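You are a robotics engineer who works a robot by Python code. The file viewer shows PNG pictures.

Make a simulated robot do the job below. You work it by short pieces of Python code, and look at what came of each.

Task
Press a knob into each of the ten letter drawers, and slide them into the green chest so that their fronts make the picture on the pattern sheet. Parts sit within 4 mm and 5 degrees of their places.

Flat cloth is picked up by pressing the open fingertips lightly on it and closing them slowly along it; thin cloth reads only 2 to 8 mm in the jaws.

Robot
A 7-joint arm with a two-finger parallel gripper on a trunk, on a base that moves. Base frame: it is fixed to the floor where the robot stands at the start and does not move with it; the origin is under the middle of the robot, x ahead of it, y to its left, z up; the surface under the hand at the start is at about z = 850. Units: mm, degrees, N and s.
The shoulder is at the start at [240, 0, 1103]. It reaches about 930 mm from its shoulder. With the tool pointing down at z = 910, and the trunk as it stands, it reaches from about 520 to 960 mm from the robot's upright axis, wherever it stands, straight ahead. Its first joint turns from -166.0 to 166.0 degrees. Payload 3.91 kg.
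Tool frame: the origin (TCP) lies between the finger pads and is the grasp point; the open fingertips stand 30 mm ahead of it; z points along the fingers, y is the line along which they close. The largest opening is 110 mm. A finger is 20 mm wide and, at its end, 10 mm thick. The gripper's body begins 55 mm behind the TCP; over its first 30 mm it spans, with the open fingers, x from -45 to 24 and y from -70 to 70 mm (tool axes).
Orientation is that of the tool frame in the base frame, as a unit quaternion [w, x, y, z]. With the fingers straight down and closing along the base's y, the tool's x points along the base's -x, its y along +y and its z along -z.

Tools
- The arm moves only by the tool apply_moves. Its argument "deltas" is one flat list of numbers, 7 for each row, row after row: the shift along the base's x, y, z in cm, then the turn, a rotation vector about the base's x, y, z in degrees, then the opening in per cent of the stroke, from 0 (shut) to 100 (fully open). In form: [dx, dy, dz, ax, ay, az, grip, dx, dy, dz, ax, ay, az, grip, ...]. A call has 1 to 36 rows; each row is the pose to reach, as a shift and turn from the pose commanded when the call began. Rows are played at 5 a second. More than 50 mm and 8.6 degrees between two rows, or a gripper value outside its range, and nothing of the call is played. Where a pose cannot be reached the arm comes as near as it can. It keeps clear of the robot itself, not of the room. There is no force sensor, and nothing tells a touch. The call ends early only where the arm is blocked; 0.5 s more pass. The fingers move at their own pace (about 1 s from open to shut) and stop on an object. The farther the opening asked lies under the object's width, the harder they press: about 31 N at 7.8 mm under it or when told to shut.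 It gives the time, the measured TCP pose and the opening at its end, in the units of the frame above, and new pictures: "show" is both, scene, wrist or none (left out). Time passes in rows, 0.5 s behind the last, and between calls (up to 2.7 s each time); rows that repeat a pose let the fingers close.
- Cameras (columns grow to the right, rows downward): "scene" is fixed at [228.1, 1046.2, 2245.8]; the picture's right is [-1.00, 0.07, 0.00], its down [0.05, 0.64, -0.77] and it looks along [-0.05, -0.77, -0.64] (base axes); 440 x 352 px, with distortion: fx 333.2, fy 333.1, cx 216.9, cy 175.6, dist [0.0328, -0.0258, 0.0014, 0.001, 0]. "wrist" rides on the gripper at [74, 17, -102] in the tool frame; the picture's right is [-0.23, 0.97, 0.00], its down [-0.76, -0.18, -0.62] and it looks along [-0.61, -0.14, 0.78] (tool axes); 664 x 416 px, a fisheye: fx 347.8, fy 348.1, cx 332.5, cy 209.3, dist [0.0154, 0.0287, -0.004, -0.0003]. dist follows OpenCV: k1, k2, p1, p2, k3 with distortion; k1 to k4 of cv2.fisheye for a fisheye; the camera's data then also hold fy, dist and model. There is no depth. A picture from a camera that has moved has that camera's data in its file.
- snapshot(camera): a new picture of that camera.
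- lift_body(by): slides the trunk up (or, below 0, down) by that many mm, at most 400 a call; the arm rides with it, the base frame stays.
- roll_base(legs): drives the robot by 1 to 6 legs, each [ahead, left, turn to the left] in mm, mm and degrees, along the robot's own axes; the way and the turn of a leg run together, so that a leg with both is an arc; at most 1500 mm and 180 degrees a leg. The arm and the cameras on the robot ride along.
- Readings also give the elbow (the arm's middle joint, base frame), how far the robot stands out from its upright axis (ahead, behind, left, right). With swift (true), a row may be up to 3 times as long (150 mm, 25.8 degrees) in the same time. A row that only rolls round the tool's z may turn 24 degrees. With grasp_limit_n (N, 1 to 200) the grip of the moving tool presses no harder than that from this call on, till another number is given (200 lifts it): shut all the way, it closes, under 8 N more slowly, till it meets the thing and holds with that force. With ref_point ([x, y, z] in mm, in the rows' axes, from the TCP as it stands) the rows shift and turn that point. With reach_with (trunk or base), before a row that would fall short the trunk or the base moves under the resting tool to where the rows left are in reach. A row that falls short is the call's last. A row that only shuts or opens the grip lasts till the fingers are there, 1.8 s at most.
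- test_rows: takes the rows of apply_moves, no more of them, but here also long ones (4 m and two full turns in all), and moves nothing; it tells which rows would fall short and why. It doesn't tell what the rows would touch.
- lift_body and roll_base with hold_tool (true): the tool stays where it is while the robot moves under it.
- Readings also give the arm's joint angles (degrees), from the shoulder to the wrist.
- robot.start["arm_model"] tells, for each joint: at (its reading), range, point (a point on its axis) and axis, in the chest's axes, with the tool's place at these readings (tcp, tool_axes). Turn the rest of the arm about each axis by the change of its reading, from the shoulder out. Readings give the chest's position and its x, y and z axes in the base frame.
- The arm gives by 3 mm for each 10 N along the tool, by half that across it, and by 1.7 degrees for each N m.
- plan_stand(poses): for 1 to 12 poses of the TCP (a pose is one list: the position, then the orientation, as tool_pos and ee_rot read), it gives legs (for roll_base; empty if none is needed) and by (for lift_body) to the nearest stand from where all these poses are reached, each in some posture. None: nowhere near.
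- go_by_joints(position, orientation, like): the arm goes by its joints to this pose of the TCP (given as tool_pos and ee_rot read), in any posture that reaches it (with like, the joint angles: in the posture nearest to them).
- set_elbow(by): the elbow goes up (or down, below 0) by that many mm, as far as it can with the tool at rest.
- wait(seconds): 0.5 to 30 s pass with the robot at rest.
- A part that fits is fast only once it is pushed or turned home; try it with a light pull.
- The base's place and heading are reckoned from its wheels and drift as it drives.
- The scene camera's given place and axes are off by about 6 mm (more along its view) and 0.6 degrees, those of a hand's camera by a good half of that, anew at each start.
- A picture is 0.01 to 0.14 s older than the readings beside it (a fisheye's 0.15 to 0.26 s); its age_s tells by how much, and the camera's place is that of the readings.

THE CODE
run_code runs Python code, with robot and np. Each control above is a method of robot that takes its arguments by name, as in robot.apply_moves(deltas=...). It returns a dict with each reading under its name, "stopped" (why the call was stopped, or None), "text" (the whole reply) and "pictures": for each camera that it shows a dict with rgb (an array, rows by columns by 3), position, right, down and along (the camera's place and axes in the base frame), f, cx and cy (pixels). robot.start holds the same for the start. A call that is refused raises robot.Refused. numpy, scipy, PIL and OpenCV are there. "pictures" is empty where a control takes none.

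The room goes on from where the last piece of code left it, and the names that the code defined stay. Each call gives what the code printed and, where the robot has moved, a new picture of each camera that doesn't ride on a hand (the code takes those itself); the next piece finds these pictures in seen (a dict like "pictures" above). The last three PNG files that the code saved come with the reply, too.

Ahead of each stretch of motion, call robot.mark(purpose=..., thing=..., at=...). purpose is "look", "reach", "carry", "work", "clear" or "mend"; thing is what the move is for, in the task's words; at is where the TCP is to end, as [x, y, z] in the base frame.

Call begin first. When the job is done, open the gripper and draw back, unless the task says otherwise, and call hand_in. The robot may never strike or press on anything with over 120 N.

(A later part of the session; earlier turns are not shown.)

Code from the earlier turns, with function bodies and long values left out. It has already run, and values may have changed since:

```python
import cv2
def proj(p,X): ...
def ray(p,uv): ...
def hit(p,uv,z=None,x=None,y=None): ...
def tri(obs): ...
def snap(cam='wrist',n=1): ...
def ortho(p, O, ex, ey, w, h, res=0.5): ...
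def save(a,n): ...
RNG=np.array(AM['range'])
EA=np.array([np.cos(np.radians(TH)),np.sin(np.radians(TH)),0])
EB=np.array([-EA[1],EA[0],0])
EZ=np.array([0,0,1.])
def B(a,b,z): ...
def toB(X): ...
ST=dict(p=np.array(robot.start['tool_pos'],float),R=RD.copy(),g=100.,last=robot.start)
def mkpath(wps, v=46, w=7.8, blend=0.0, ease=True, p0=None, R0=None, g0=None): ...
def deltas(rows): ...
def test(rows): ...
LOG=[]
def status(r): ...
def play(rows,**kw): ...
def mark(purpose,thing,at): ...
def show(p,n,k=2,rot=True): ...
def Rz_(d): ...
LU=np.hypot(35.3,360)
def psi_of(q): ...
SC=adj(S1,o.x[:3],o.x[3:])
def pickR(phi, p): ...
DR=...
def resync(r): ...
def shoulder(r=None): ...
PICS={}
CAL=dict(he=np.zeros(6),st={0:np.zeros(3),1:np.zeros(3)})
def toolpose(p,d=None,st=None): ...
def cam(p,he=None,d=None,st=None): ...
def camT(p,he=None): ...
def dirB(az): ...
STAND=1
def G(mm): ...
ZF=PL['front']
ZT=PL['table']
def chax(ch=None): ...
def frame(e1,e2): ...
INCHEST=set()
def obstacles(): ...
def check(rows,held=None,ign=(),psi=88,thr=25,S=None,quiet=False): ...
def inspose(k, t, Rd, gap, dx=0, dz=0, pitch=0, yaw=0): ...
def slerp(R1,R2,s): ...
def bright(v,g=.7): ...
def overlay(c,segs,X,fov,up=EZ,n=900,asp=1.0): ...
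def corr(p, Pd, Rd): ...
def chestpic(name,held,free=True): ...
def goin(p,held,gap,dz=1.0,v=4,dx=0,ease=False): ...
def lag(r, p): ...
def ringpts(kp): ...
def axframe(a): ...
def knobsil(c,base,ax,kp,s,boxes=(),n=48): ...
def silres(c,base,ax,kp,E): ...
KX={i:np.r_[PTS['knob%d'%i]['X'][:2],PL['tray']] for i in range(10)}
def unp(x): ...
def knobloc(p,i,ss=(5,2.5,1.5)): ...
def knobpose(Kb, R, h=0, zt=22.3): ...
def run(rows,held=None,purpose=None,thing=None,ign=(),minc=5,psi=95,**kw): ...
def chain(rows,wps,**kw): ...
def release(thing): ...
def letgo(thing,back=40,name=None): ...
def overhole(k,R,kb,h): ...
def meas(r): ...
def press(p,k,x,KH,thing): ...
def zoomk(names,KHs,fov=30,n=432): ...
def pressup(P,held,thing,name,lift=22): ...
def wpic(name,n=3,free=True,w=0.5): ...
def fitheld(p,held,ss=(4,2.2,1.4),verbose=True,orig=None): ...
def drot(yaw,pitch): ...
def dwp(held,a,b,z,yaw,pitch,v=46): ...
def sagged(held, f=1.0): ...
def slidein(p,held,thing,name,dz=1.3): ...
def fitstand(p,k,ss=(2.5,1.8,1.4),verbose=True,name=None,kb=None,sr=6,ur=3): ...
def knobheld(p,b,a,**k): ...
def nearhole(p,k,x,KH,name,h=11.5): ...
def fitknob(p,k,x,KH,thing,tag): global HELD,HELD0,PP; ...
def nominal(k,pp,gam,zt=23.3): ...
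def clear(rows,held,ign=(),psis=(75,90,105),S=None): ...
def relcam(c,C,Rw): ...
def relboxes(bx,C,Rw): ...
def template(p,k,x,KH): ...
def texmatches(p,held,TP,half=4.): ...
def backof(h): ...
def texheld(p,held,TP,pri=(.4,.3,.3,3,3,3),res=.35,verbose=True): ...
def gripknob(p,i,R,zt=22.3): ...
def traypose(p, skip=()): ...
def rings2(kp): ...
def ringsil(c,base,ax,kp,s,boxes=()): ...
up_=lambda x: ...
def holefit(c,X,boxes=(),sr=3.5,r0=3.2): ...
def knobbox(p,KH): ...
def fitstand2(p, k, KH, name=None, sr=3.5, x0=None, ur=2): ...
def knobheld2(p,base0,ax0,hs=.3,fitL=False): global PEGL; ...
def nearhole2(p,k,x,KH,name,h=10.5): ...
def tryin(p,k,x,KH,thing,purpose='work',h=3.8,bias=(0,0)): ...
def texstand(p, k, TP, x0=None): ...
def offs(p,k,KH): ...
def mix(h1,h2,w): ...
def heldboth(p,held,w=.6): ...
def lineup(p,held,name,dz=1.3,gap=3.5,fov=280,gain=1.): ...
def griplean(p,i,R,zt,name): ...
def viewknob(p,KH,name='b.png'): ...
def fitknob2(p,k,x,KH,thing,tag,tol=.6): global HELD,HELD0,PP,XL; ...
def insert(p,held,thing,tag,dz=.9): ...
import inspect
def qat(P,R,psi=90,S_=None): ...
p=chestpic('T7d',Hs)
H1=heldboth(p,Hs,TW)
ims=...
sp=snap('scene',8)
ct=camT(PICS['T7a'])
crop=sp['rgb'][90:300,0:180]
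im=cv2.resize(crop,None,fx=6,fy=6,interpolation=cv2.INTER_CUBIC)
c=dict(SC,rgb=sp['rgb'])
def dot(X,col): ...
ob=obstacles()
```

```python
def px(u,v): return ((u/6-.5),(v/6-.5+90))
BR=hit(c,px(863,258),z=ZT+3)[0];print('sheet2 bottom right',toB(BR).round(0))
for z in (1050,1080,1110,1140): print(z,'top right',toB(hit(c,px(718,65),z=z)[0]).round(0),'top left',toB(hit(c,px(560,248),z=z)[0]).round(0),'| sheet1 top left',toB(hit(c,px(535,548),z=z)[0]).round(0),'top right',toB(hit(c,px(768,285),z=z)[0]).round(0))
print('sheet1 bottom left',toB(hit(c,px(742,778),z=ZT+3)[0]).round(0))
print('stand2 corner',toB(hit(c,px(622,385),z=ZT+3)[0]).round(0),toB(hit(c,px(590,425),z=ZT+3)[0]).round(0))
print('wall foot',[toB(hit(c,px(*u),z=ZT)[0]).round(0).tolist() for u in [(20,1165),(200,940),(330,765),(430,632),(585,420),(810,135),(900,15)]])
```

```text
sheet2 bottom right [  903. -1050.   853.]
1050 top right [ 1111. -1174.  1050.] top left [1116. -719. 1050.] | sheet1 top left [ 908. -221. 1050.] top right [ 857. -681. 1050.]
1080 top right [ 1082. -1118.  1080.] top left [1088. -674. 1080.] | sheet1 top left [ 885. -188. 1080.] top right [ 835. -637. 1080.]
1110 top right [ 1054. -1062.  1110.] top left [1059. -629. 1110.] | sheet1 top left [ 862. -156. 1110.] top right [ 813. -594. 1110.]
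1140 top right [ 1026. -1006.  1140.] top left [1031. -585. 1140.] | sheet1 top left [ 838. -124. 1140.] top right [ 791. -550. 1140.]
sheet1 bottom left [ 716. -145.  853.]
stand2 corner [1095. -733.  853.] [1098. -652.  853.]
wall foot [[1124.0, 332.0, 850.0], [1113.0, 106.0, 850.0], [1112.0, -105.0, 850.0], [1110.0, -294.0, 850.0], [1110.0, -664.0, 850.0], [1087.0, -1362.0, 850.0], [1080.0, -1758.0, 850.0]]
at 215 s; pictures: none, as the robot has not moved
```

```python
_obst=obstacles
def obstacles():
    o=_obst();e1=dirB(-1.5);e2=dirB(88.5);sl=np.radians(60);up=e1*np.cos(sl)+EZ*np.sin(sl)
    o['sheet2']=(B(910,-835,855)+up*153,frame(up,e2),np.array([158,222,6]))
    return o
S,hd=shoulder();print(toB(S),hd)
GAM={'m8':0,'m9':0,'m10':-90}
DR['m8']=(1018,-128,288);DR['m9']=(1006,-298,278);DR['m10']=(1011,-422,363)
for k in ('m8','m9','m10'):
    R,h=nominal(k,0,GAM[k],22.3)
    for sa,sb in ((375,-140),(375,-200),(375,-260),(375,-320),(345,-140),(345,-260)):
        S_=B(sa,sb,1160);P,Rr=overhole(k,R,h[1],0);P2=P+[0,0,120]
        q1=qat(P,Rr,90,S_);q2=qat(P2,Rr,90,S_)
        if q1 is None: print(k,sa,sb,'no');continue
        print(k,sa,sb,q1,None if q2 is None else q2[1],[[(a[0],a[1],v) for a,v in clear([(P,Rr,15)]*2,None,ign=(k,),psis=(ps,),S=S_) if a[0] in('forearm','elbow')] for ps in (60,90,105)])
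    print(clear([(P,Rr,15)]*2,None,ign=(k,),psis=(90,),S=B(375,-260,1160)))
```

```text
[ 180.4 -139.6 1159.6] -13.4
m8 375 -140 ([32.0, 92.0, -88.0, 65.0, 92.0, -92.0, -74.0], 23) 13 [[('forearm', 'wall', 41), ('forearm', 'sheet', 51)], [('forearm', 'sheet', 16), ('forearm', 'wall', 41)], [('forearm', 'sheet', -3), ('forearm', 'wall', 41)]]
m8 375 -200 ([26.0, 92.0, -88.0, 64.0, 92.0, -92.0, -70.0], 23) 13 [[('forearm', 'wall', 41), ('forearm', 'sheet', 52)], [('forearm', 'sheet', 17), ('forearm', 'wall', 41)], [('forearm', 'sheet', -5), ('forearm', 'wall', 41), ('elbow', 'sheet', 58)]]
m8 375 -260 ([19.0, 92.0, -89.0, 61.0, 91.0, -92.0, -66.0], 23) 13 [[('forearm', 'wall', 41), ('forearm', 'sheet', 50)], [('forearm', 'sheet', 15), ('forearm', 'wall', 41)], [('forearm', 'sheet', -6), ('forearm', 'wall', 41), ('elbow', 'sheet', 47)]]
m8 375 -320 ([11.0, 92.0, -89.0, 55.0, 91.0, -92.0, -64.0], 23) 13 [[('forearm', 'wall', 41), ('forearm', 'sheet', 47)], [('forearm', 'sheet', 14), ('forearm', 'wall', 41)], [('forearm', 'sheet', -5), ('forearm', 'wall', 41), ('elbow', 'sheet', 42)]]
m8 345 -140 ([26.0, 92.0, -89.0, 54.0, 91.0, -92.0, -80.0], 23) 13 [[('forearm', 'wall', 41), ('forearm', 'sheet', 44)], [('forearm', 'sheet', 16), ('forearm', 'wall', 41)], [('forearm', 'sheet', 1), ('forearm', 'wall', 41)]]
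m8 345 -260 ([13.0, 93.0, -89.0, 48.0, 91.0, -93.0, -73.0], 22) 13 [[('forearm', 'wall', 41), ('forearm', 'sheet', 41)], [('forearm', 'sheet', 16), ('forearm', 'wall', 41)], [('forearm', 'sheet', 3), ('forearm', 'wall', 41)]]
[(('forearm', 'sheet'), 15), (('body', 'wall'), 22), (('body', 'chest'), 27), (('j6', 'wall'), 27), (('forearm', 'wall'), 41), (('wrist', 'wall'), 44)]
m9 375 -140 ([46.0, 92.0, -88.0, 63.0, 92.0, -92.0, -81.0], 23) 13 [[('forearm', 'wall', 48), ('forearm', 'sheet', 48)], [('forearm', 'sheet', 16), ('forearm', 'wall', 48)], [('forearm', 'sheet', -2), ('forearm', 'wall', 48)]]
m9 375 -200 ([42.0, 92.0, -88.0, 67.0, 92.0, -92.0, -73.0], 23) 13 [[('forearm', 'wall', 48), ('forearm', 'sheet', 51)], [('forearm', 'sheet', 16), ('forearm', 'wall', 48)], [('forearm', 'sheet', -4), ('forearm', 'wall', 48)]]
m9 375 -260 ([38.0, 92.0, -88.0, 69.0, 92.0, -92.0, -67.0], 23) 13 [[('forearm', 'wall', 48), ('forearm', 'sheet', 54)], [('forearm', 'sheet', 16), ('forearm', 'wall', 48)], [('forearm', 'sheet', -4), ('forearm', 'wall', 48)]]
m9 375 -320 ([33.0, 92.0, -88.0, 69.0, 92.0, -92.0, -61.0], 23) 13 [[('forearm', 'wall', 48), ('forearm', 'sheet', 55)], [('forearm', 'sheet', 16), ('forearm', 'wall', 48)], [('forearm', 'sheet', -8), ('forearm', 'wall', 48), ('elbow', 'sheet', 55)]]
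m9 345 -140 ([39.0, 92.0, -89.0, 51.0, 91.0, -92.0, -86.0], 23) 13 [[('forearm', 'sheet', 42), ('forearm', 'wall', 48)], [('forearm', 'sheet', 17), ('forearm', 'wall', 48)], [('forearm', 'sheet', 3), ('forearm', 'wall', 48)]]
m9 345 -260 ([33.0, 92.0, -89.0, 58.0, 91.0, -92.0, -72.0], 23) 13 [[('forearm', 'wall', 48), ('forearm', 'sheet', 48)], [('forearm', 'sheet', 16), ('forearm', 'wall', 48)], [('forearm', 'sheet', -1), ('forearm', 'wall', 48)]]
[(('forearm', 'sheet'), 16), (('body', 'wall'), 31), (('j6', 'wall'), 34), (('forearm', 'wall'), 48), (('wrist', 'wall'), 51)]
m10 375 -140 ([45.0, 93.0, -89.0, 43.0, 91.0, -93.0, -96.0], 22) 13 [[('forearm', 'sheet', 37), ('forearm', 'wall', 40)], [('forearm', 'sheet', 16), ('forearm', 'wall', 40)], [('forearm', 'sheet', 4), ('forearm', 'wall', 40)]]
m10 375 -200 ([46.0, 92.0, -89.0, 54.0, 91.0, -92.0, -85.0], 23) 13 [[('forearm', 'wall', 40), ('forearm', 'sheet', 45)], [('forearm', 'sheet', 16), ('forearm', 'wall', 40)], [('forearm', 'sheet', 1), ('forearm', 'wall', 40)]]
m10 375 -260 ([45.0, 92.0, -89.0, 61.0, 91.0, -92.0, -77.0], 23) 13 [[('forearm', 'wall', 40), ('forearm', 'sheet', 50)], [('forearm', 'sheet', 16), ('forearm', 'wall', 40)], [('forearm', 'sheet', -1), ('forearm', 'wall', 40)]]
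m10 375 -320 ([42.0, 92.0, -88.0, 65.0, 92.0, -92.0, -70.0], 23) 13 [[('forearm', 'wall', 40), ('forearm', 'sheet', 53)], [('forearm', 'sheet', 17), ('forearm', 'wall', 40)], [('forearm', 'sheet', -5), ('forearm', 'wall', 40)]]
m10 345 -140 no
m10 345 -260 ([38.0, 93.0, -89.0, 48.0, 91.0, -93.0, -83.0], 22) 13 [[('forearm', 'wall', 40), ('forearm', 'sheet', 41)], [('forearm', 'sheet', 16), ('forearm', 'wall', 40)], [('forearm', 'sheet', 3), ('forearm', 'wall', 40)]]
[(('forearm', 'sheet'), 16), (('body', 'wall'), 24), (('j6', 'wall'), 26), (('forearm', 'wall'), 40), (('wrist', 'wall'), 43)]
at 215 s; pictures: none, as the robot has not moved
```

```python
for sa,sb in ((181,-140),(200,-120),(215,-110),(230,-110),(230,-160),(260,-200),(300,-200)):
    S_=B(sa,sb,1155);o=[]
    for k in ('m10','m9','m8'):
        R,h=nominal(k,0,GAM[k],22.3);q1=qat(*inspose(*h,gap=24),90,S_);q2=qat(*inspose(*h,gap=24),75,S_)
        o.append((k,None if q1 is None else (q1[0][3],q1[0][5],q1[1]),None if q2 is None else q2[1]))
    for i in (6,8,9):
        q1=qat(*knobpose(KX[i],pickR(270,0),36),90,S_);o.append((i,None if q1 is None else (q1[0][3],q1[1])))
    print(sa,sb,o)
for i in (6,8,9):
    for phi in (200,230,250,270,285,300):
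        P,Rr=knobpose(KX[i],pickR(phi,0),0);print(i,phi,clear([(P,Rr,G(36))]*2,None,ign=('tray','table'),psis=(90,),S=B(215,-110,1155))[:3])
```

```text
181 -140 [('m10', (116.0, -110.0, 5), 3), ('m9', (128.0, -105.0, 10), 6), ('m8', (137.0, -94.0, 10), 10), (6, (58.0, 26)), (8, (40.0, 26)), (9, None)]
200 -120 [('m10', (121.0, -113.0, 2), 0), ('m9', (133.0, -107.0, 8), 4), ('m8', (141.0, -93.0, 6), 6), (6, (68.0, 26)), (8, (54.0, 26)), (9, (42.0, 26))]
215 -110 [('m10', (124.0, -115.0, 0), -3), ('m9', (136.0, -109.0, 6), 1), ('m8', (143.0, -93.0, 4), 4), (6, (74.0, 26)), (8, (61.0, 26)), (9, (51.0, 26))]
230 -110 [('m10', (125.0, -118.0, -3), -5), ('m9', (137.0, -112.0, 3), -1), ('m8', (145.0, -95.0, 2), 2), (6, (77.0, 26)), (8, (66.0, 26)), (9, (56.0, 26))]
230 -160 [('m10', (118.0, -118.0, -3), -5), ('m9', (132.0, -116.0, -1), -4), ('m8', (142.0, -105.0, 5), 4), (6, (67.0, 26)), (8, (54.0, 26)), (9, (40.0, 26))]
260 -200 [('m10', (115.0, -123.0, -8), -9), ('m9', (130.0, -123.0, -8), -11), ('m8', (142.0, -117.0, -2), -7), (6, (65.0, 26)), (8, (53.0, 26)), (9, (37.0, 26))]
300 -200 [('m10', (118.0, -129.0, -14), -15), ('m9', (134.0, -131.0, -16), -18), ('m8', (146.0, -126.0, -11), -16), (6, (74.0, 26)), (8, (64.0, 26)), (9, (52.0, 26))]
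6 200 [(('body', 'chest'), 36), (('body', 'knob_Ma'), 41), (('j6', 'chest'), 45)]
6 230 [(('body', 'chest'), 37), (('j6', 'chest'), 45), (('body', 'knob_Ma'), 51)]
6 250 [(('body', 'chest'), 43), (('j6', 'chest'), 45), (('body', 'knob_Ma'), 47)]
6 270 [(('body', 'chest'), 39), (('j6', 'chest'), 45), (('body', 'knob_Ma'), 59)]
6 285 [(('body', 'chest'), 43), (('j6', 'chest'), 45), (('forearm', 'chest'), 59)]
6 300 [(('camera', 'knob_Ma'), 39), (('j6', 'chest'), 45), (('body', 'chest'), 55)]
8 200 [(('body', 'chest'), -9), (('j6', 'chest'), 5), (('wrist', 'chest'), 18)]
8 230 [(('body', 'chest'), 5), (('j6', 'chest'), 5), (('wrist', 'chest'), 18)]
8 250 [(('body', 'chest'), 2), (('j6', 'chest'), 5), (('wrist', 'chest'), 18)]
8 270 [(('j6', 'chest'), 5), (('body', 'chest'), 9), (('wrist', 'chest'), 18)]
8 285 [(('j6', 'chest'), 5), (('camera', 'knob_Ma'), 17), (('wrist', 'chest'), 18)]
8 300 [(('camera', 'knob_Ma'), -1), (('j6', 'chest'), 5), (('camera', 'chest'), 10)]
9 200 [(('body', 'chest'), 27), (('j6', 'chest'), 32), (('forearm', 'chest'), 41)]
9 230 [(('body', 'chest'), 27), (('j6', 'chest'), 32), (('forearm', 'chest'), 41)]
9 250 [(('body', 'chest'), 31), (('j6', 'chest'), 32), (('forearm', 'chest'), 41)]
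9 270 [(('j6', 'chest'), 32), (('forearm', 'chest'), 41), (('wrist', 'chest'), 47)]
9 285 [(('camera', 'knob_Ma'), 31), (('camera', 'chest'), 32), (('j6', 'chest'), 32)]
9 300 [(('camera', 'chest'), 10), (('camera', 'knob_Ma'), 23), (('j6', 'chest'), 32)]
at 215 s; pictures: none, as the robot has not moved
```

```python
GAM={'m8':-30,'m9':-25,'m10':-90};PP_={'m8':12,'m9':12,'m10':10}
for sa,sb in ((181,-140),(165,-100),(185,-100),(200,-140),(220,-160),(240,-180)):
    S_=B(sa,sb,1155);o=[]
    for k in ('m10','m9','m8'):
        R,h=nominal(k,PP_[k],GAM[k]);q1=qat(*inspose(*h,gap=24),90,S_);q2=qat(*inspose(*h,gap=24),75,S_)
        o.append((k,None if q1 is None else (q1[0][3],q1[0][5],q1[1]),None if q2 is None else q2[1]))
    for i in (8,9):
        q1=qat(*knobpose(KX[i],pickR(190,12),36,23.3),90,S_);o.append((i,None if q1 is None else (q1[0][3],q1[1])))
    print(sa,sb,o)
for i,phi,pp in ((6,273,10),(6,290,10),(6,310,10),(8,180,12),(8,190,12),(8,205,12),(9,190,12),(9,215,12)):
    P,Rr=knobpose(KX[i],pickR(phi,pp),0,23.3);print(i,phi,clear([(P,Rr,G(36))]*2,None,ign=('tray','table'),psis=(90,),S=B(185,-120,1155))[:3])
for k in ('m10','m9','m8'):
    R,h=nominal(k,PP_[k],GAM[k]);P,Rr=overhole(k,R,h[1],0);print(k,qat(P,Rr,90,B(372,-200,1160)),clear([(P,Rr,15)]*2,None,ign=(k,),psis=(80,),S=B(372,-200,1160))[:5])
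    c_=inspose(*h,gap=16);d_=inspose(*h,gap=-96);print('   ',clear([(c_[0],c_[1],15),(d_[0],d_[1],15)],None,psis=(80,100),S=B(181,-140,1155))[:4])
```

```text
181 -140 [('m10', (121.0, -99.0, 16), 13), ('m9', (133.0, -97.0, 14), 14), ('m8', (141.0, -82.0, 6), 6), (8, (61.0, 33)), (9, (49.0, 34))]
165 -100 [('m10', (123.0, -94.0, 21), 17), ('m9', (134.0, -90.0, 13), 13), ('m8', (140.0, -73.0, 7), 7), (8, (64.0, 33)), (9, (55.0, 34))]
185 -100 [('m10', (126.0, -97.0, 18), 13), ('m9', (137.0, -93.0, 10), 10), ('m8', (143.0, -75.0, 4), 4), (8, (70.0, 33)), (9, (61.0, 33))]
200 -140 [('m10', (123.0, -102.0, 13), 10), ('m9', (136.0, -100.0, 11), 11), ('m8', (144.0, -85.0, 3), 3), (8, (66.0, 32)), (9, (56.0, 33))]
220 -160 [('m10', (123.0, -106.0, 9), 6), ('m9', (136.0, -105.0, 10), 9), ('m8', (146.0, -92.0, 1), 1), (8, (67.0, 32)), (9, (57.0, 32))]
240 -180 [('m10', (122.0, -110.0, 5), 2), ('m9', (136.0, -111.0, 4), 4), ('m8', (147.0, -98.0, 0), 0), (8, (68.0, 31)), (9, (57.0, 32))]
6 273 [(('body', 'chest'), 35), (('j6', 'chest'), 37), (('body', 'knob_Ma'), 39)]
6 290 [(('body', 'chest'), 26), (('j6', 'chest'), 26), (('j6', 'knob_Ma'), 33)]
6 310 [(('j6', 'chest'), 15), (('camera', 'knob_Ma'), 21), (('camera', 'chest'), 27)]
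8 180 [(('body', 'chest'), 26), (('body', 'knob_Ma'), 28), (('fingers', 'chest'), 44)]
8 190 [(('body', 'chest'), 16), (('body', 'knob_Ma'), 23), (('fingers', 'chest'), 40)]
8 205 [(('body', 'chest'), 3), (('body', 'knob_Ma'), 24), (('fingers', 'chest'), 34)]
9 190 [(('body', 'chest'), 24), (('fingers', 'letters'), 53), (('j6', 'chest'), 59)]
9 215 [(('body', 'chest'), 30), (('j6', 'chest'), 43), (('wrist', 'chest'), 53)]
m10 ([45.0, 92.0, -89.0, 45.0, 101.0, -93.0, -92.0], 22) [(('body', 'wall'), 22), (('forearm', 'sheet'), 22), (('j6', 'wall'), 23), (('forearm', 'wall'), 37), (('wrist', 'wall'), 40)]
    [(('fingers', 'chest'), 6), (('fingers', 'knob_Ma'), 31), (('fingers', 'knob_temps'), 31), (('fingers', 'knob_here'), 55)]
m9 ([47.0, 92.0, -89.0, 68.0, 101.0, -85.0, -52.0], 30) [(('forearm', 'sheet'), 27), (('body', 'wall'), 29), (('j6', 'wall'), 47), (('fingers', 'm10'), 59)]
    [(('fingers', 'chest'), 6), (('fingers', 'knob_long'), 34), (('fingers', 'knob_here'), 37), (('fingers', 'knob_post'), 48)]
m8 ([32.0, 92.0, -89.0, 68.0, 99.0, -83.0, -42.0], 32) [(('body', 'wall'), 23), (('forearm', 'sheet'), 26), (('j6', 'wall'), 35), (('body', 'chest'), 37), (('forearm', 'wall'), 49)]
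    [(('fingers', 'chest'), 6), (('fingers', 'knob_rose'), 32), (('fingers', 'knob_stamp'), 35), (('fingers', 'knob_post'), 54)]
at 215 s; pictures: none, as the robot has not moved
```

```python
k='m10';RK=pickR(273,10)
n_,r_=chax();P0=ST['p'].copy()
Ph,Rh=knobpose(KX[6],RK,36,23.3)
rows0=mkpath([(P0,ST['R'],G(30))])
rows1=chain(rows0,[(P0-n_*45,None,G(34),30),(B(700,215,962),slerp(ST['R'],Rh,.55),G(36)),(Ph+[0,0,14],Rh,G(36)),(Ph,Rh,G(36),25)],blend=.8)
print(clear(rows1[3:],None)[:7]);check(rows1,None,ign=('knob_temps',),psi=95)
test(rows1)
```

```text
[(('body', 'table'), 17), (('fingers', 'tray'), 21), (('fingers', 'knob_temps'), 24), (('body', 'chest'), 35), (('body', 'tray'), 37), (('body', 'knob_Ma'), 37), (('fingers', 'chest'), 40)]
19 rows; near: {('fingers', 'chest'): (4, 1), ('body', 'table'): (15, 0), ('fingers', 'tray'): (21, 18)} 
 q min [  -1.   71. -106.   66.  -15.  -98.  -54.] max [ 16.  87. -86. 104.  89. -82. -26.]
every row is in reach
at 215 s; pictures: scene
```

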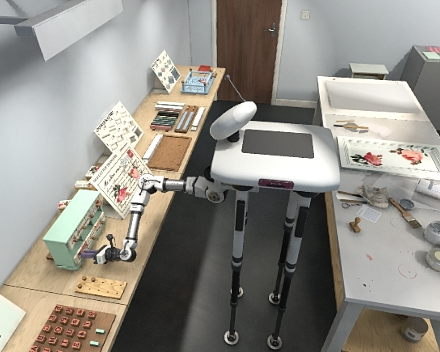

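```python
mark('clear','"temps" drawer',rows1[3][0])
play(rows1[:1])
mark('reach','knob',Ph)
r=play(rows1[1:])
p=wpic('K8a');X,e=knobloc(p,6);print(toB(X),toB(KX[6]),e,psi_of(np.array(ST['last']['joint angles'])))
show(p,'a.png',rot=False)
```

```text
t 215.4 tcpB [772.3 157.7 923.7] err [-1.8  0.7 -0.8] rot err [ 0.  -0.2  0.3] grip 16.9 q [8.1, 88.8, -120.6, 97.4, 0.4, -86.2, -34.6] elbB [ 541.8 -158.6 1131.9] chest z 1159.4  
t 219.7 tcpB [711.5 256.8 933.6] err [ 0.2  0.8 -1.4] rot err [-0.2 -0.2 -0.2] grip 36.1 q [-4.2, 72.6, -64.9, 66.1, 68.0, -95.8, -28.7] elbB [ 523.1  -78.6 1059.3] chest z 1154.6  
[711.8 259.8 864.1] [711.  260.1 864.1] 0.13290764309851966 120.12301049233174
at 220 s; pictures: scene, a.png
```

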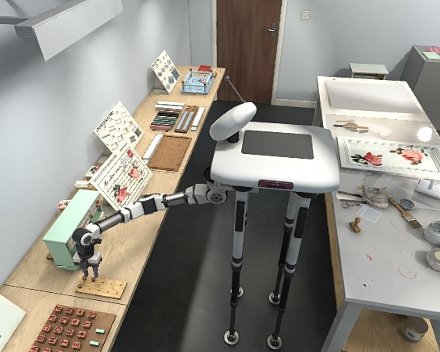

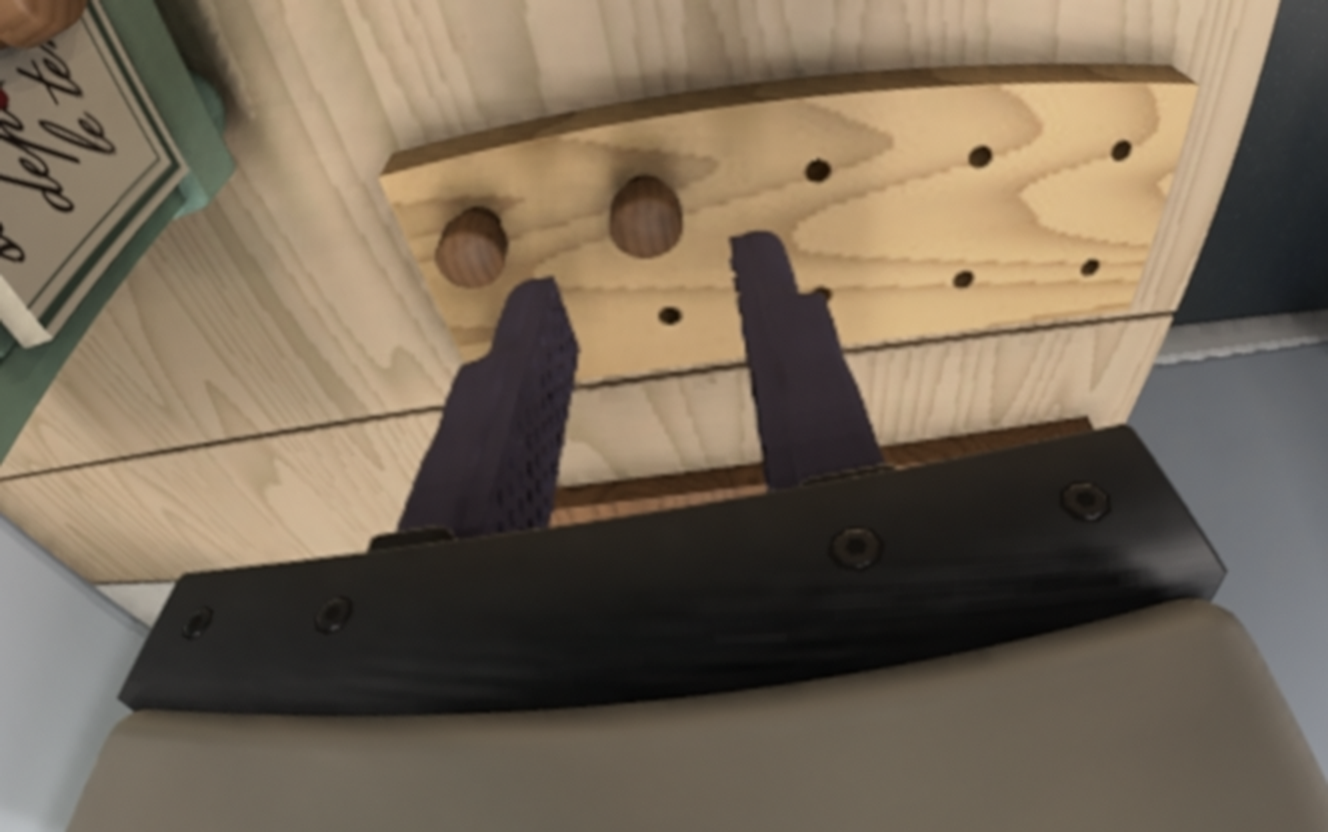

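```python
KH0=griplean(p,6,RK,23.3,'K8b');kb,ax=KH0
print(ST['last']['joint angles'],psi_of(np.array(ST['last']['joint angles'])))
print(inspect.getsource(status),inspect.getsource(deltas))
```

```text
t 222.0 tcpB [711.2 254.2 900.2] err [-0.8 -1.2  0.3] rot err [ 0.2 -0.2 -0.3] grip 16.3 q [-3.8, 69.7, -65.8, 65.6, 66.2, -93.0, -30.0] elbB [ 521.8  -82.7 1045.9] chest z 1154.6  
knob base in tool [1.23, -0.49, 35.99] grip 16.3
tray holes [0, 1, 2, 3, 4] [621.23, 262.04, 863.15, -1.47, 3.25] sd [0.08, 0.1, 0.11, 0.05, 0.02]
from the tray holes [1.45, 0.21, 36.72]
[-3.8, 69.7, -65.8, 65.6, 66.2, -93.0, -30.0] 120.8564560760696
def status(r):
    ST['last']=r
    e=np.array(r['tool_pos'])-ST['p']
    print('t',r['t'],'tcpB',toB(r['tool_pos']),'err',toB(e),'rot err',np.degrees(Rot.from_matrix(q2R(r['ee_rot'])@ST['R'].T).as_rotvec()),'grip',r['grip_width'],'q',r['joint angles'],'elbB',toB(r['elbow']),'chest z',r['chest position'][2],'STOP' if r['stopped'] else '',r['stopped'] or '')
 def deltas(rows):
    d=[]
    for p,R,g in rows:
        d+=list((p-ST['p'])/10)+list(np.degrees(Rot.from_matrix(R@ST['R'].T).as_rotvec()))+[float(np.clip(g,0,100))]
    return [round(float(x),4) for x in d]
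at 223 s; pictures: scene
```

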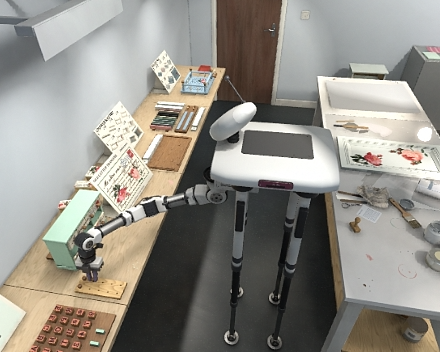

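```python
P0=ST['p'].copy();DRIVE=np.array([190.,-100.])
Pend=B(800,-322,1195)
rows=mkpath([(P0+[0,0,14],None,0,10),(P0+[0,0,50],None,0,30),(B(705,190,1080),None,0),(B(740,0,1180),None,0),(Pend,RK,0)],blend=1.0)
print(clear(rows[3:],None,psis=(90,110,130))[:5])
r=run(rows,None,'carry','knob',ign=('tray',),psi=120)
print(psi_of(np.array(r['joint angles'])))
p=wpic('F8a');show(p,'a.png',rot=False)
```

```text
[(('body', 'knob_Ma'), 26), (('body', 'chest'), 35), (('fingers', 'sheet'), 57)]
19 rows; near: {} 
 q min [  -4.   70.  -66.   40.   67. -120.  -87.] max [ 38. 100. -54.  77.  88. -93. -26.]
t 226.8 tcpB [ 799.6 -321.8 1194.3] err [-0.4  0.2 -0.7] rot err [0.3 0.2 0.2] grip 16.3 q [40.4, 105.7, -75.6, 40.2, 100.5, -111.3, -87.2] elbB [ 465.4 -335.4 1266.4] chest z 1159.5  
98.04752506697079
at 227 s; pictures: scene, a.png
```

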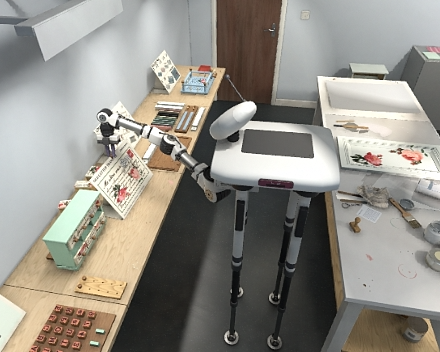

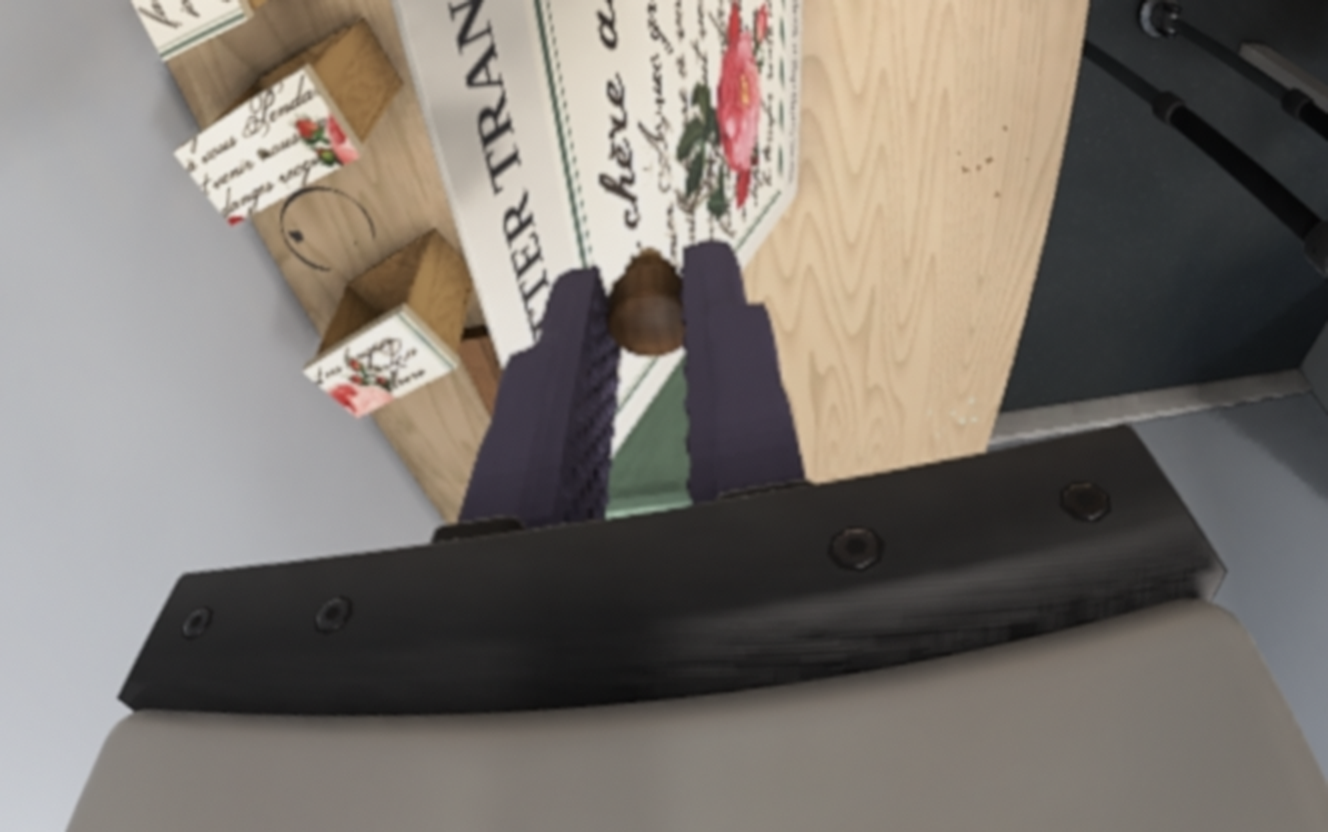

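```python
cw=cam(p)
def hb(u,z): return toB(hit(cw,(u[0]/2-.25,u[1]/2-.25),z=z)[0]).round(1)
for nm,cs in (('m9',[(174,152),(308,68),(361,156),(228,226)]),('m8',[(304,371),(405,305),(456,363),(358,417)])):
    Q=np.array([hb(u,ZF) for u in cs]);d=(Q[1]-Q[0]+Q[2]-Q[3])/2;print(nm,Q.mean(0),'len',np.linalg.norm(d).round(1),np.linalg.norm((Q[0]-Q[3]+Q[1]-Q[2])/2).round(1),'u',np.degrees(np.arctan2(d[1],d[0]))+90)
print('m10 corners',hb((166,62),ZF),hb((252,16),ZF),hb((131,0),ZF))
print('wall foot',[hb(u,ZT).tolist() for u in [(170,72),(265,243),(310,325),(400,455),(448,515)]])
for z in (1100,1110,1120,1130): print(z,'sheet top edge',[hb(u,z).tolist() for u in [(393,2),(440,175),(503,368)]])
ims=[ortho(cw,B(1100,-40,ZF),-EB,-EA,480,190,.35)];save(bright(ims[0]),'a.png')
```

```text
m9 [1011.2 -300.8  953.6] len 103.0 55.6 u -81.71260008766458
m8 [1017.5 -134.3  953.6] len 102.8 55.8 u -70.75464831823871
m10 corners [1039.  -368.9  953.6] [ 979.7 -371.4  953.6] [1040.4 -406.6  953.6]
wall foot [[1120.7, -349.0, 849.6], [1123.5, -196.2, 849.6], [1129.7, -108.6, 849.6], [1129.3, 73.6, 849.6], [1125.0, 186.9, 849.6]]
1100 sheet top edge [[853.2, -377.2, 1100.0], [859.2, -324.3, 1100.0], [866.8, -244.1, 1100.0]]
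1110 sheet top edge [[849.4, -378.8, 1110.0], [855.0, -328.9, 1110.0], [862.3, -253.2, 1110.0]]
1120 sheet top edge [[845.7, -380.5, 1120.0], [850.9, -333.5, 1120.0], [857.8, -262.2, 1120.0]]
1130 sheet top edge [[841.9, -382.2, 1130.0], [846.8, -338.1, 1130.0], [853.2, -271.2, 1130.0]]
at 227 s; pictures: a.png
```

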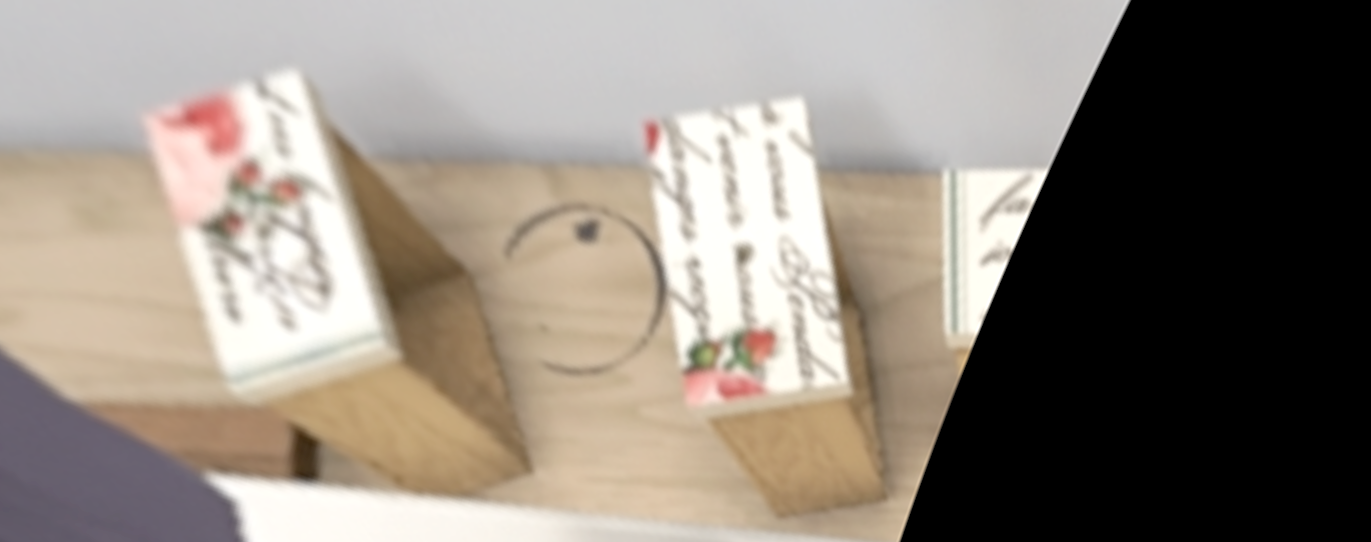

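```python
DR['m9']=(1011.2,-300.8,278.3);DR['m8']=(1017.5,-134.3,289.2);DR['m10']=(1010.5,-420.6,362.4)
for kk in ('m9','m8'):
    x_=fitstand(p,kk,sr=3,ur=2);DR[kk]=(x_[0],x_[1],x_[3])
KH=knobheld2(p,*KH0)
HOME1=list(ST['last']['robot x, y, heading'])
def drive(leg,purpose,thing):
    global STAND
    r0=ST['last'];h=r0['robot x, y, heading'][2];d=Rz_(h)@np.array([leg[0],leg[1],0.])
    mark(purpose,thing,ST['p']+d)
    r=robot.roll_base(legs=[list(map(float,leg))]);LOG.append(r)
    print(r['stopped'],r['robot x, y, heading'],'moved',toB(np.array(r['tool_pos'])-r0['tool_pos']))
    r=robot.wait(seconds=.5);resync(r);STAND+=1;CAL['st'][STAND]=CAL['st'][STAND-1].copy();status(r);return r
r=drive([190,-100,0],'carry','knob')
p=wpic('F8b');show(p,'a.png',rot=False)
```

```text
m9 [1012.33, -300.7, 953.41, 279.09] {'bt': (18, -0.21), 'bv+1': (14, 0.14), 'fh+1': (24, 0.18), 'fh-1': (23, -0.24), 'fv+1': (16, -0.1), 'fv-1': (15, -0.34), 'lb+1': (13, 0.16), 'lt-1': (9, 0.15)}
m8 [1018.59, -133.03, 953.77, 287.58] {'bt': (20, 0.25), 'bv+1': (10, 0.94), 'fh+1': (24, -0.0), 'fh-1': (24, -0.16), 'fv+1': (16, -0.13), 'fv-1': (16, 0.18), 'lb+1': (12, 0.16), 'lt-1': (14, 0.03)}
F8a knob [1.64, -0.07, 36.51] x [-0.14, 0.18, 0.4, 0.17, 6.63] [(9, -0.21), (10, -0.95), (25, -0.06)]
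None [77.6, -264.7, -13.3] moved [ 198.1 -100.7   -1.8]
t 229.3 tcpB [ 996.1 -422.  1193.6] err [0. 0. 0.] rot err [0. 0. 0.] grip 16.3 q [40.7, 105.6, -75.5, 40.9, 100.4, -111.0, -86.8] elbB [ 661.8 -437.9 1265.7] chest z 1159.9  
  still settling 1.5 0.2
at 230 s; pictures: scene, a.png
```

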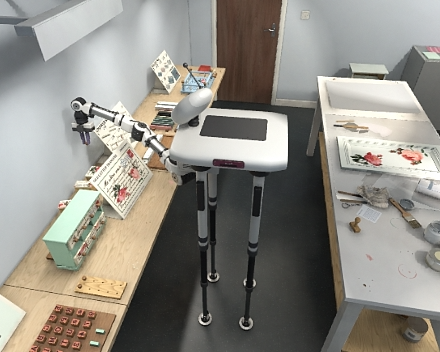

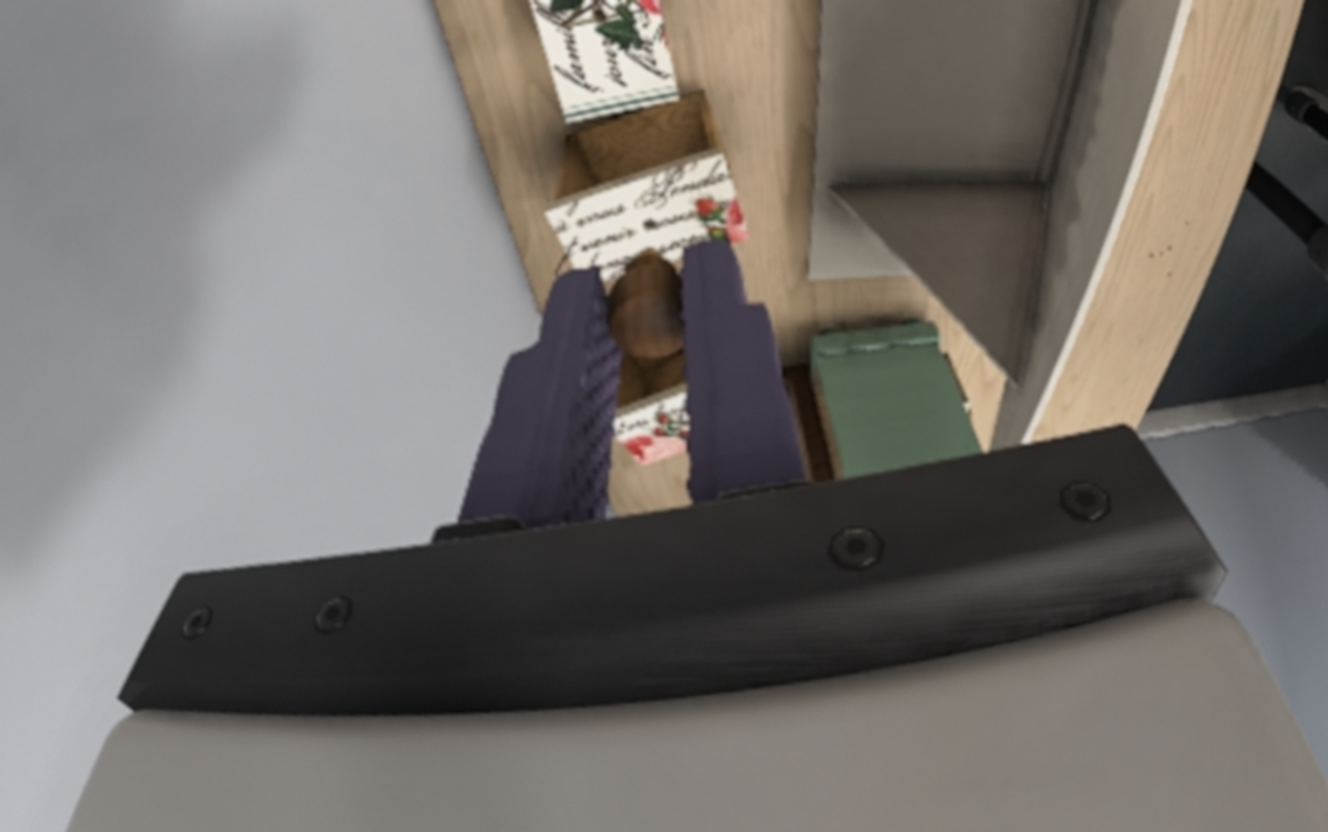

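```python
x9=fitstand(p,'m9',kb=KH,sr=8,ur=2,name='a.png');print('m9 seen - known',(np.array(x9)[[0,1,3]]-DR['m9']).round(2))
x10=fitstand(p,'m10',kb=KH,sr=8,ur=3)
cw=cam(p);save(bright(ortho(cw,B(1130,-230,ZF),-EB,-EA,260,300,.3)),'b.png')
print('wall foot',[hb(u,ZT).tolist() for u in [(434,3),(490,160),(538,305)]])
print('stand',[hb(u,ZT+3).tolist() for u in [(820,3),(810,278),(905,275)]])
# sheet top edge: intersect the two viewing planes
def plane(c_,u1,u2):
    d=ray(c_,np.array([u1,u2])/2-.25);n=np.cross(d[0],d[1]);return n/np.linalg.norm(n),c_['position']
n1,o1=plane(cam(PICS['F8a']),(393,2),(503,368));n2,o2=plane(cw,(1183,2),(1025,438))
for b_ in (-200,-300,-400):
    A_=np.array([n1,n2,EB]);print('sheet top',toB(np.linalg.solve(A_,[n1@o1,n2@o2,b_])))
print(toB(shoulder()[0]),ST['last']['trunk travel left (down, up)'],psi_of(np.array(ST['last']['joint angles'])))
```

```text
m9 [1014.95, -301.96, 953.39, 278.82] {'bt': (2, 0.14), 'bv+1': (12, 0.18), 'fh+1': (23, -0.01), 'fh-1': (2, -0.02), 'fv+1': (16, 0.23), 'fv-1': (10, -0.2), 'lb+1': (2, 1.13), 'lt-1': (10, -0.15)}
m9 seen - known [ 2.6 -1.3 -0.3]
m10 [1015.27, -421.82, 953.64, 360.78] {'fh+1': (15, 0.11), 'fh-1': (10, -0.32), 'fv-1': (16, 0.01)}
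wall foot [[1121.1, -429.1, 849.6], [1121.6, -313.4, 849.6], [1127.0, -181.2, 849.6]]
stand [[891.9, -381.1, 852.6], [911.4, -166.1, 852.6], [833.2, -156.1, 852.6]]
sheet top [ 867.  -200.  1112.1]
sheet top [ 856.7 -300.  1112.3]
sheet top [ 846.4 -400.  1112.4]
[ 377.  -237.8 1160.1] [-675.0, 7.0] 98.03946264142428
at 230 s; pictures: a.png, b.png
```

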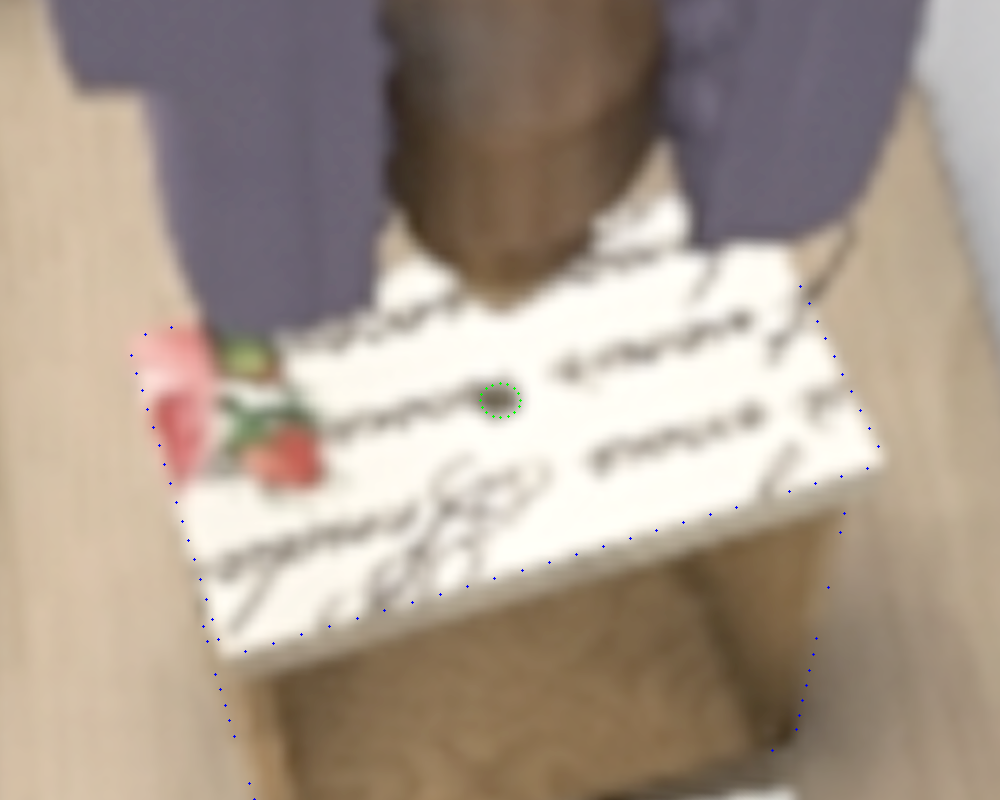

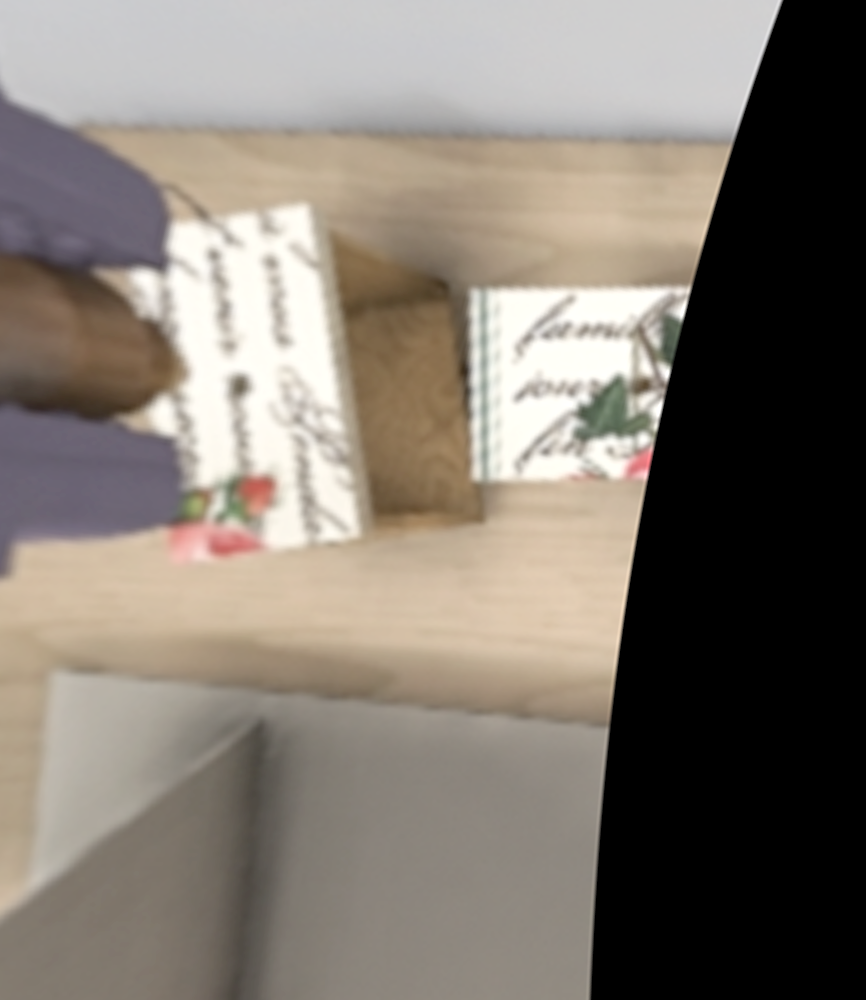

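```python
CAL['st'][STAND]=np.r_[B(-2.6,1.3,0)[:2],0.]
DR['m10']=(1012.7,-420.5,360.8);k='m10'
Po,Ro=overhole(k,RK,KH[0],22)
mark('carry','knob',Po)
r=robot.set_elbow(by=70);status(r);ps=psi_of(np.array(r['joint angles']));print('psi',ps)
rows=mkpath([(Po+[0,0,40],Ro,0),(Po,Ro,0,22)],blend=.6)
print(clear(rows,None,psis=(ps,ps+20,ps+40))[:6]);test(rows)
```

```text
t 231.8 tcpB [ 996.2 -422.2 1194.9] err [ 0.1 -0.2  1.3] rot err [0. 0. 0.] grip 16.3 q [38.1, 121.6, -121.2, 40.9, 143.0, -97.2, -95.5] elbB [ 644.  -409.2 1331.6] chest z 1159.7  
psi 50.69125035405417
[(('body', 'wall'), 21), (('j6', 'wall'), 21), (('fingers', 'm10'), 27), (('forearm', 'sheet'), 32), (('forearm', 'wall'), 35), (('wrist', 'wall'), 38)]
every row is in reach
at 232 s; pictures: scene
```

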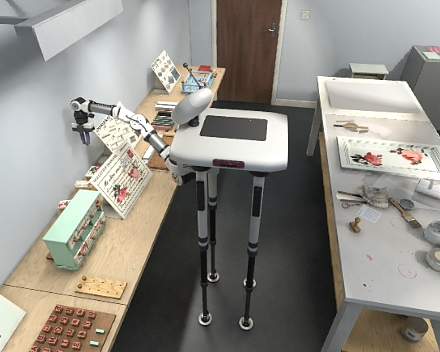

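```python
r=run(rows,None,'carry','knob',psi=ps);print('psi',psi_of(np.array(r['joint angles'])))
p=wpic('F8c');KH=knobheld2(p,*KH0);x0=fitstand(p,k,kb=KH,sr=4,ur=2)
x=fitstand2(p,k,KH,'a.png',sr=1.5,x0=x0);show(p,'b.png',rot=False);viewknob(p,KH,'c.png')
P_,R_=toolpose(p);print(toB(B(*x[:3])-(P_+R_@KH[0])))
```

```text
7 rows; near: {} 
 q min [  38.  110. -125.   42.  138.  -96.  -95.] max [  40.  121. -121.   51.  143.  -79.  -95.]
t 233.6 tcpB [1016.1 -425.5 1011.9] err [0.7 1.  0.1] rot err [ 0.  -0.1 -0.1] grip 16.3 q [43.2, 104.4, -110.2, 51.0, 124.0, -84.0, -90.0] elbB [ 658.7 -454.7 1236.6] chest z 1158.1  
psi 65.778566955326
F8c knob [1.72, 0.02, 36.58] x [-0.24, 0.27, 0.2, 0.08, 6.62] [(9, -0.1), (11, -0.77), (24, -0.08)]
m10 [1013.13, -420.08, 953.25, 360.62] {'fh+1': (14, -0.19), 'fh-1': (15, 0.24), 'fv+1': (12, -0.01), 'fv-1': (2, 0.13), 'lt+1': (1, 0.37)}
m10 [1013.04, -420.25, 953.11, 360.88] hole r 3.23 n 48 {'fh+1': (15, -0.09), 'fh-1': (15, 0.17), 'fv+1': (12, 0.35), 'fv-1': (3, 0.49), 'lt+1': (3, 1.24)}
[  0.   -0.4 -22. ]
at 234 s; pictures: scene, a.png, b.png, c.png
```

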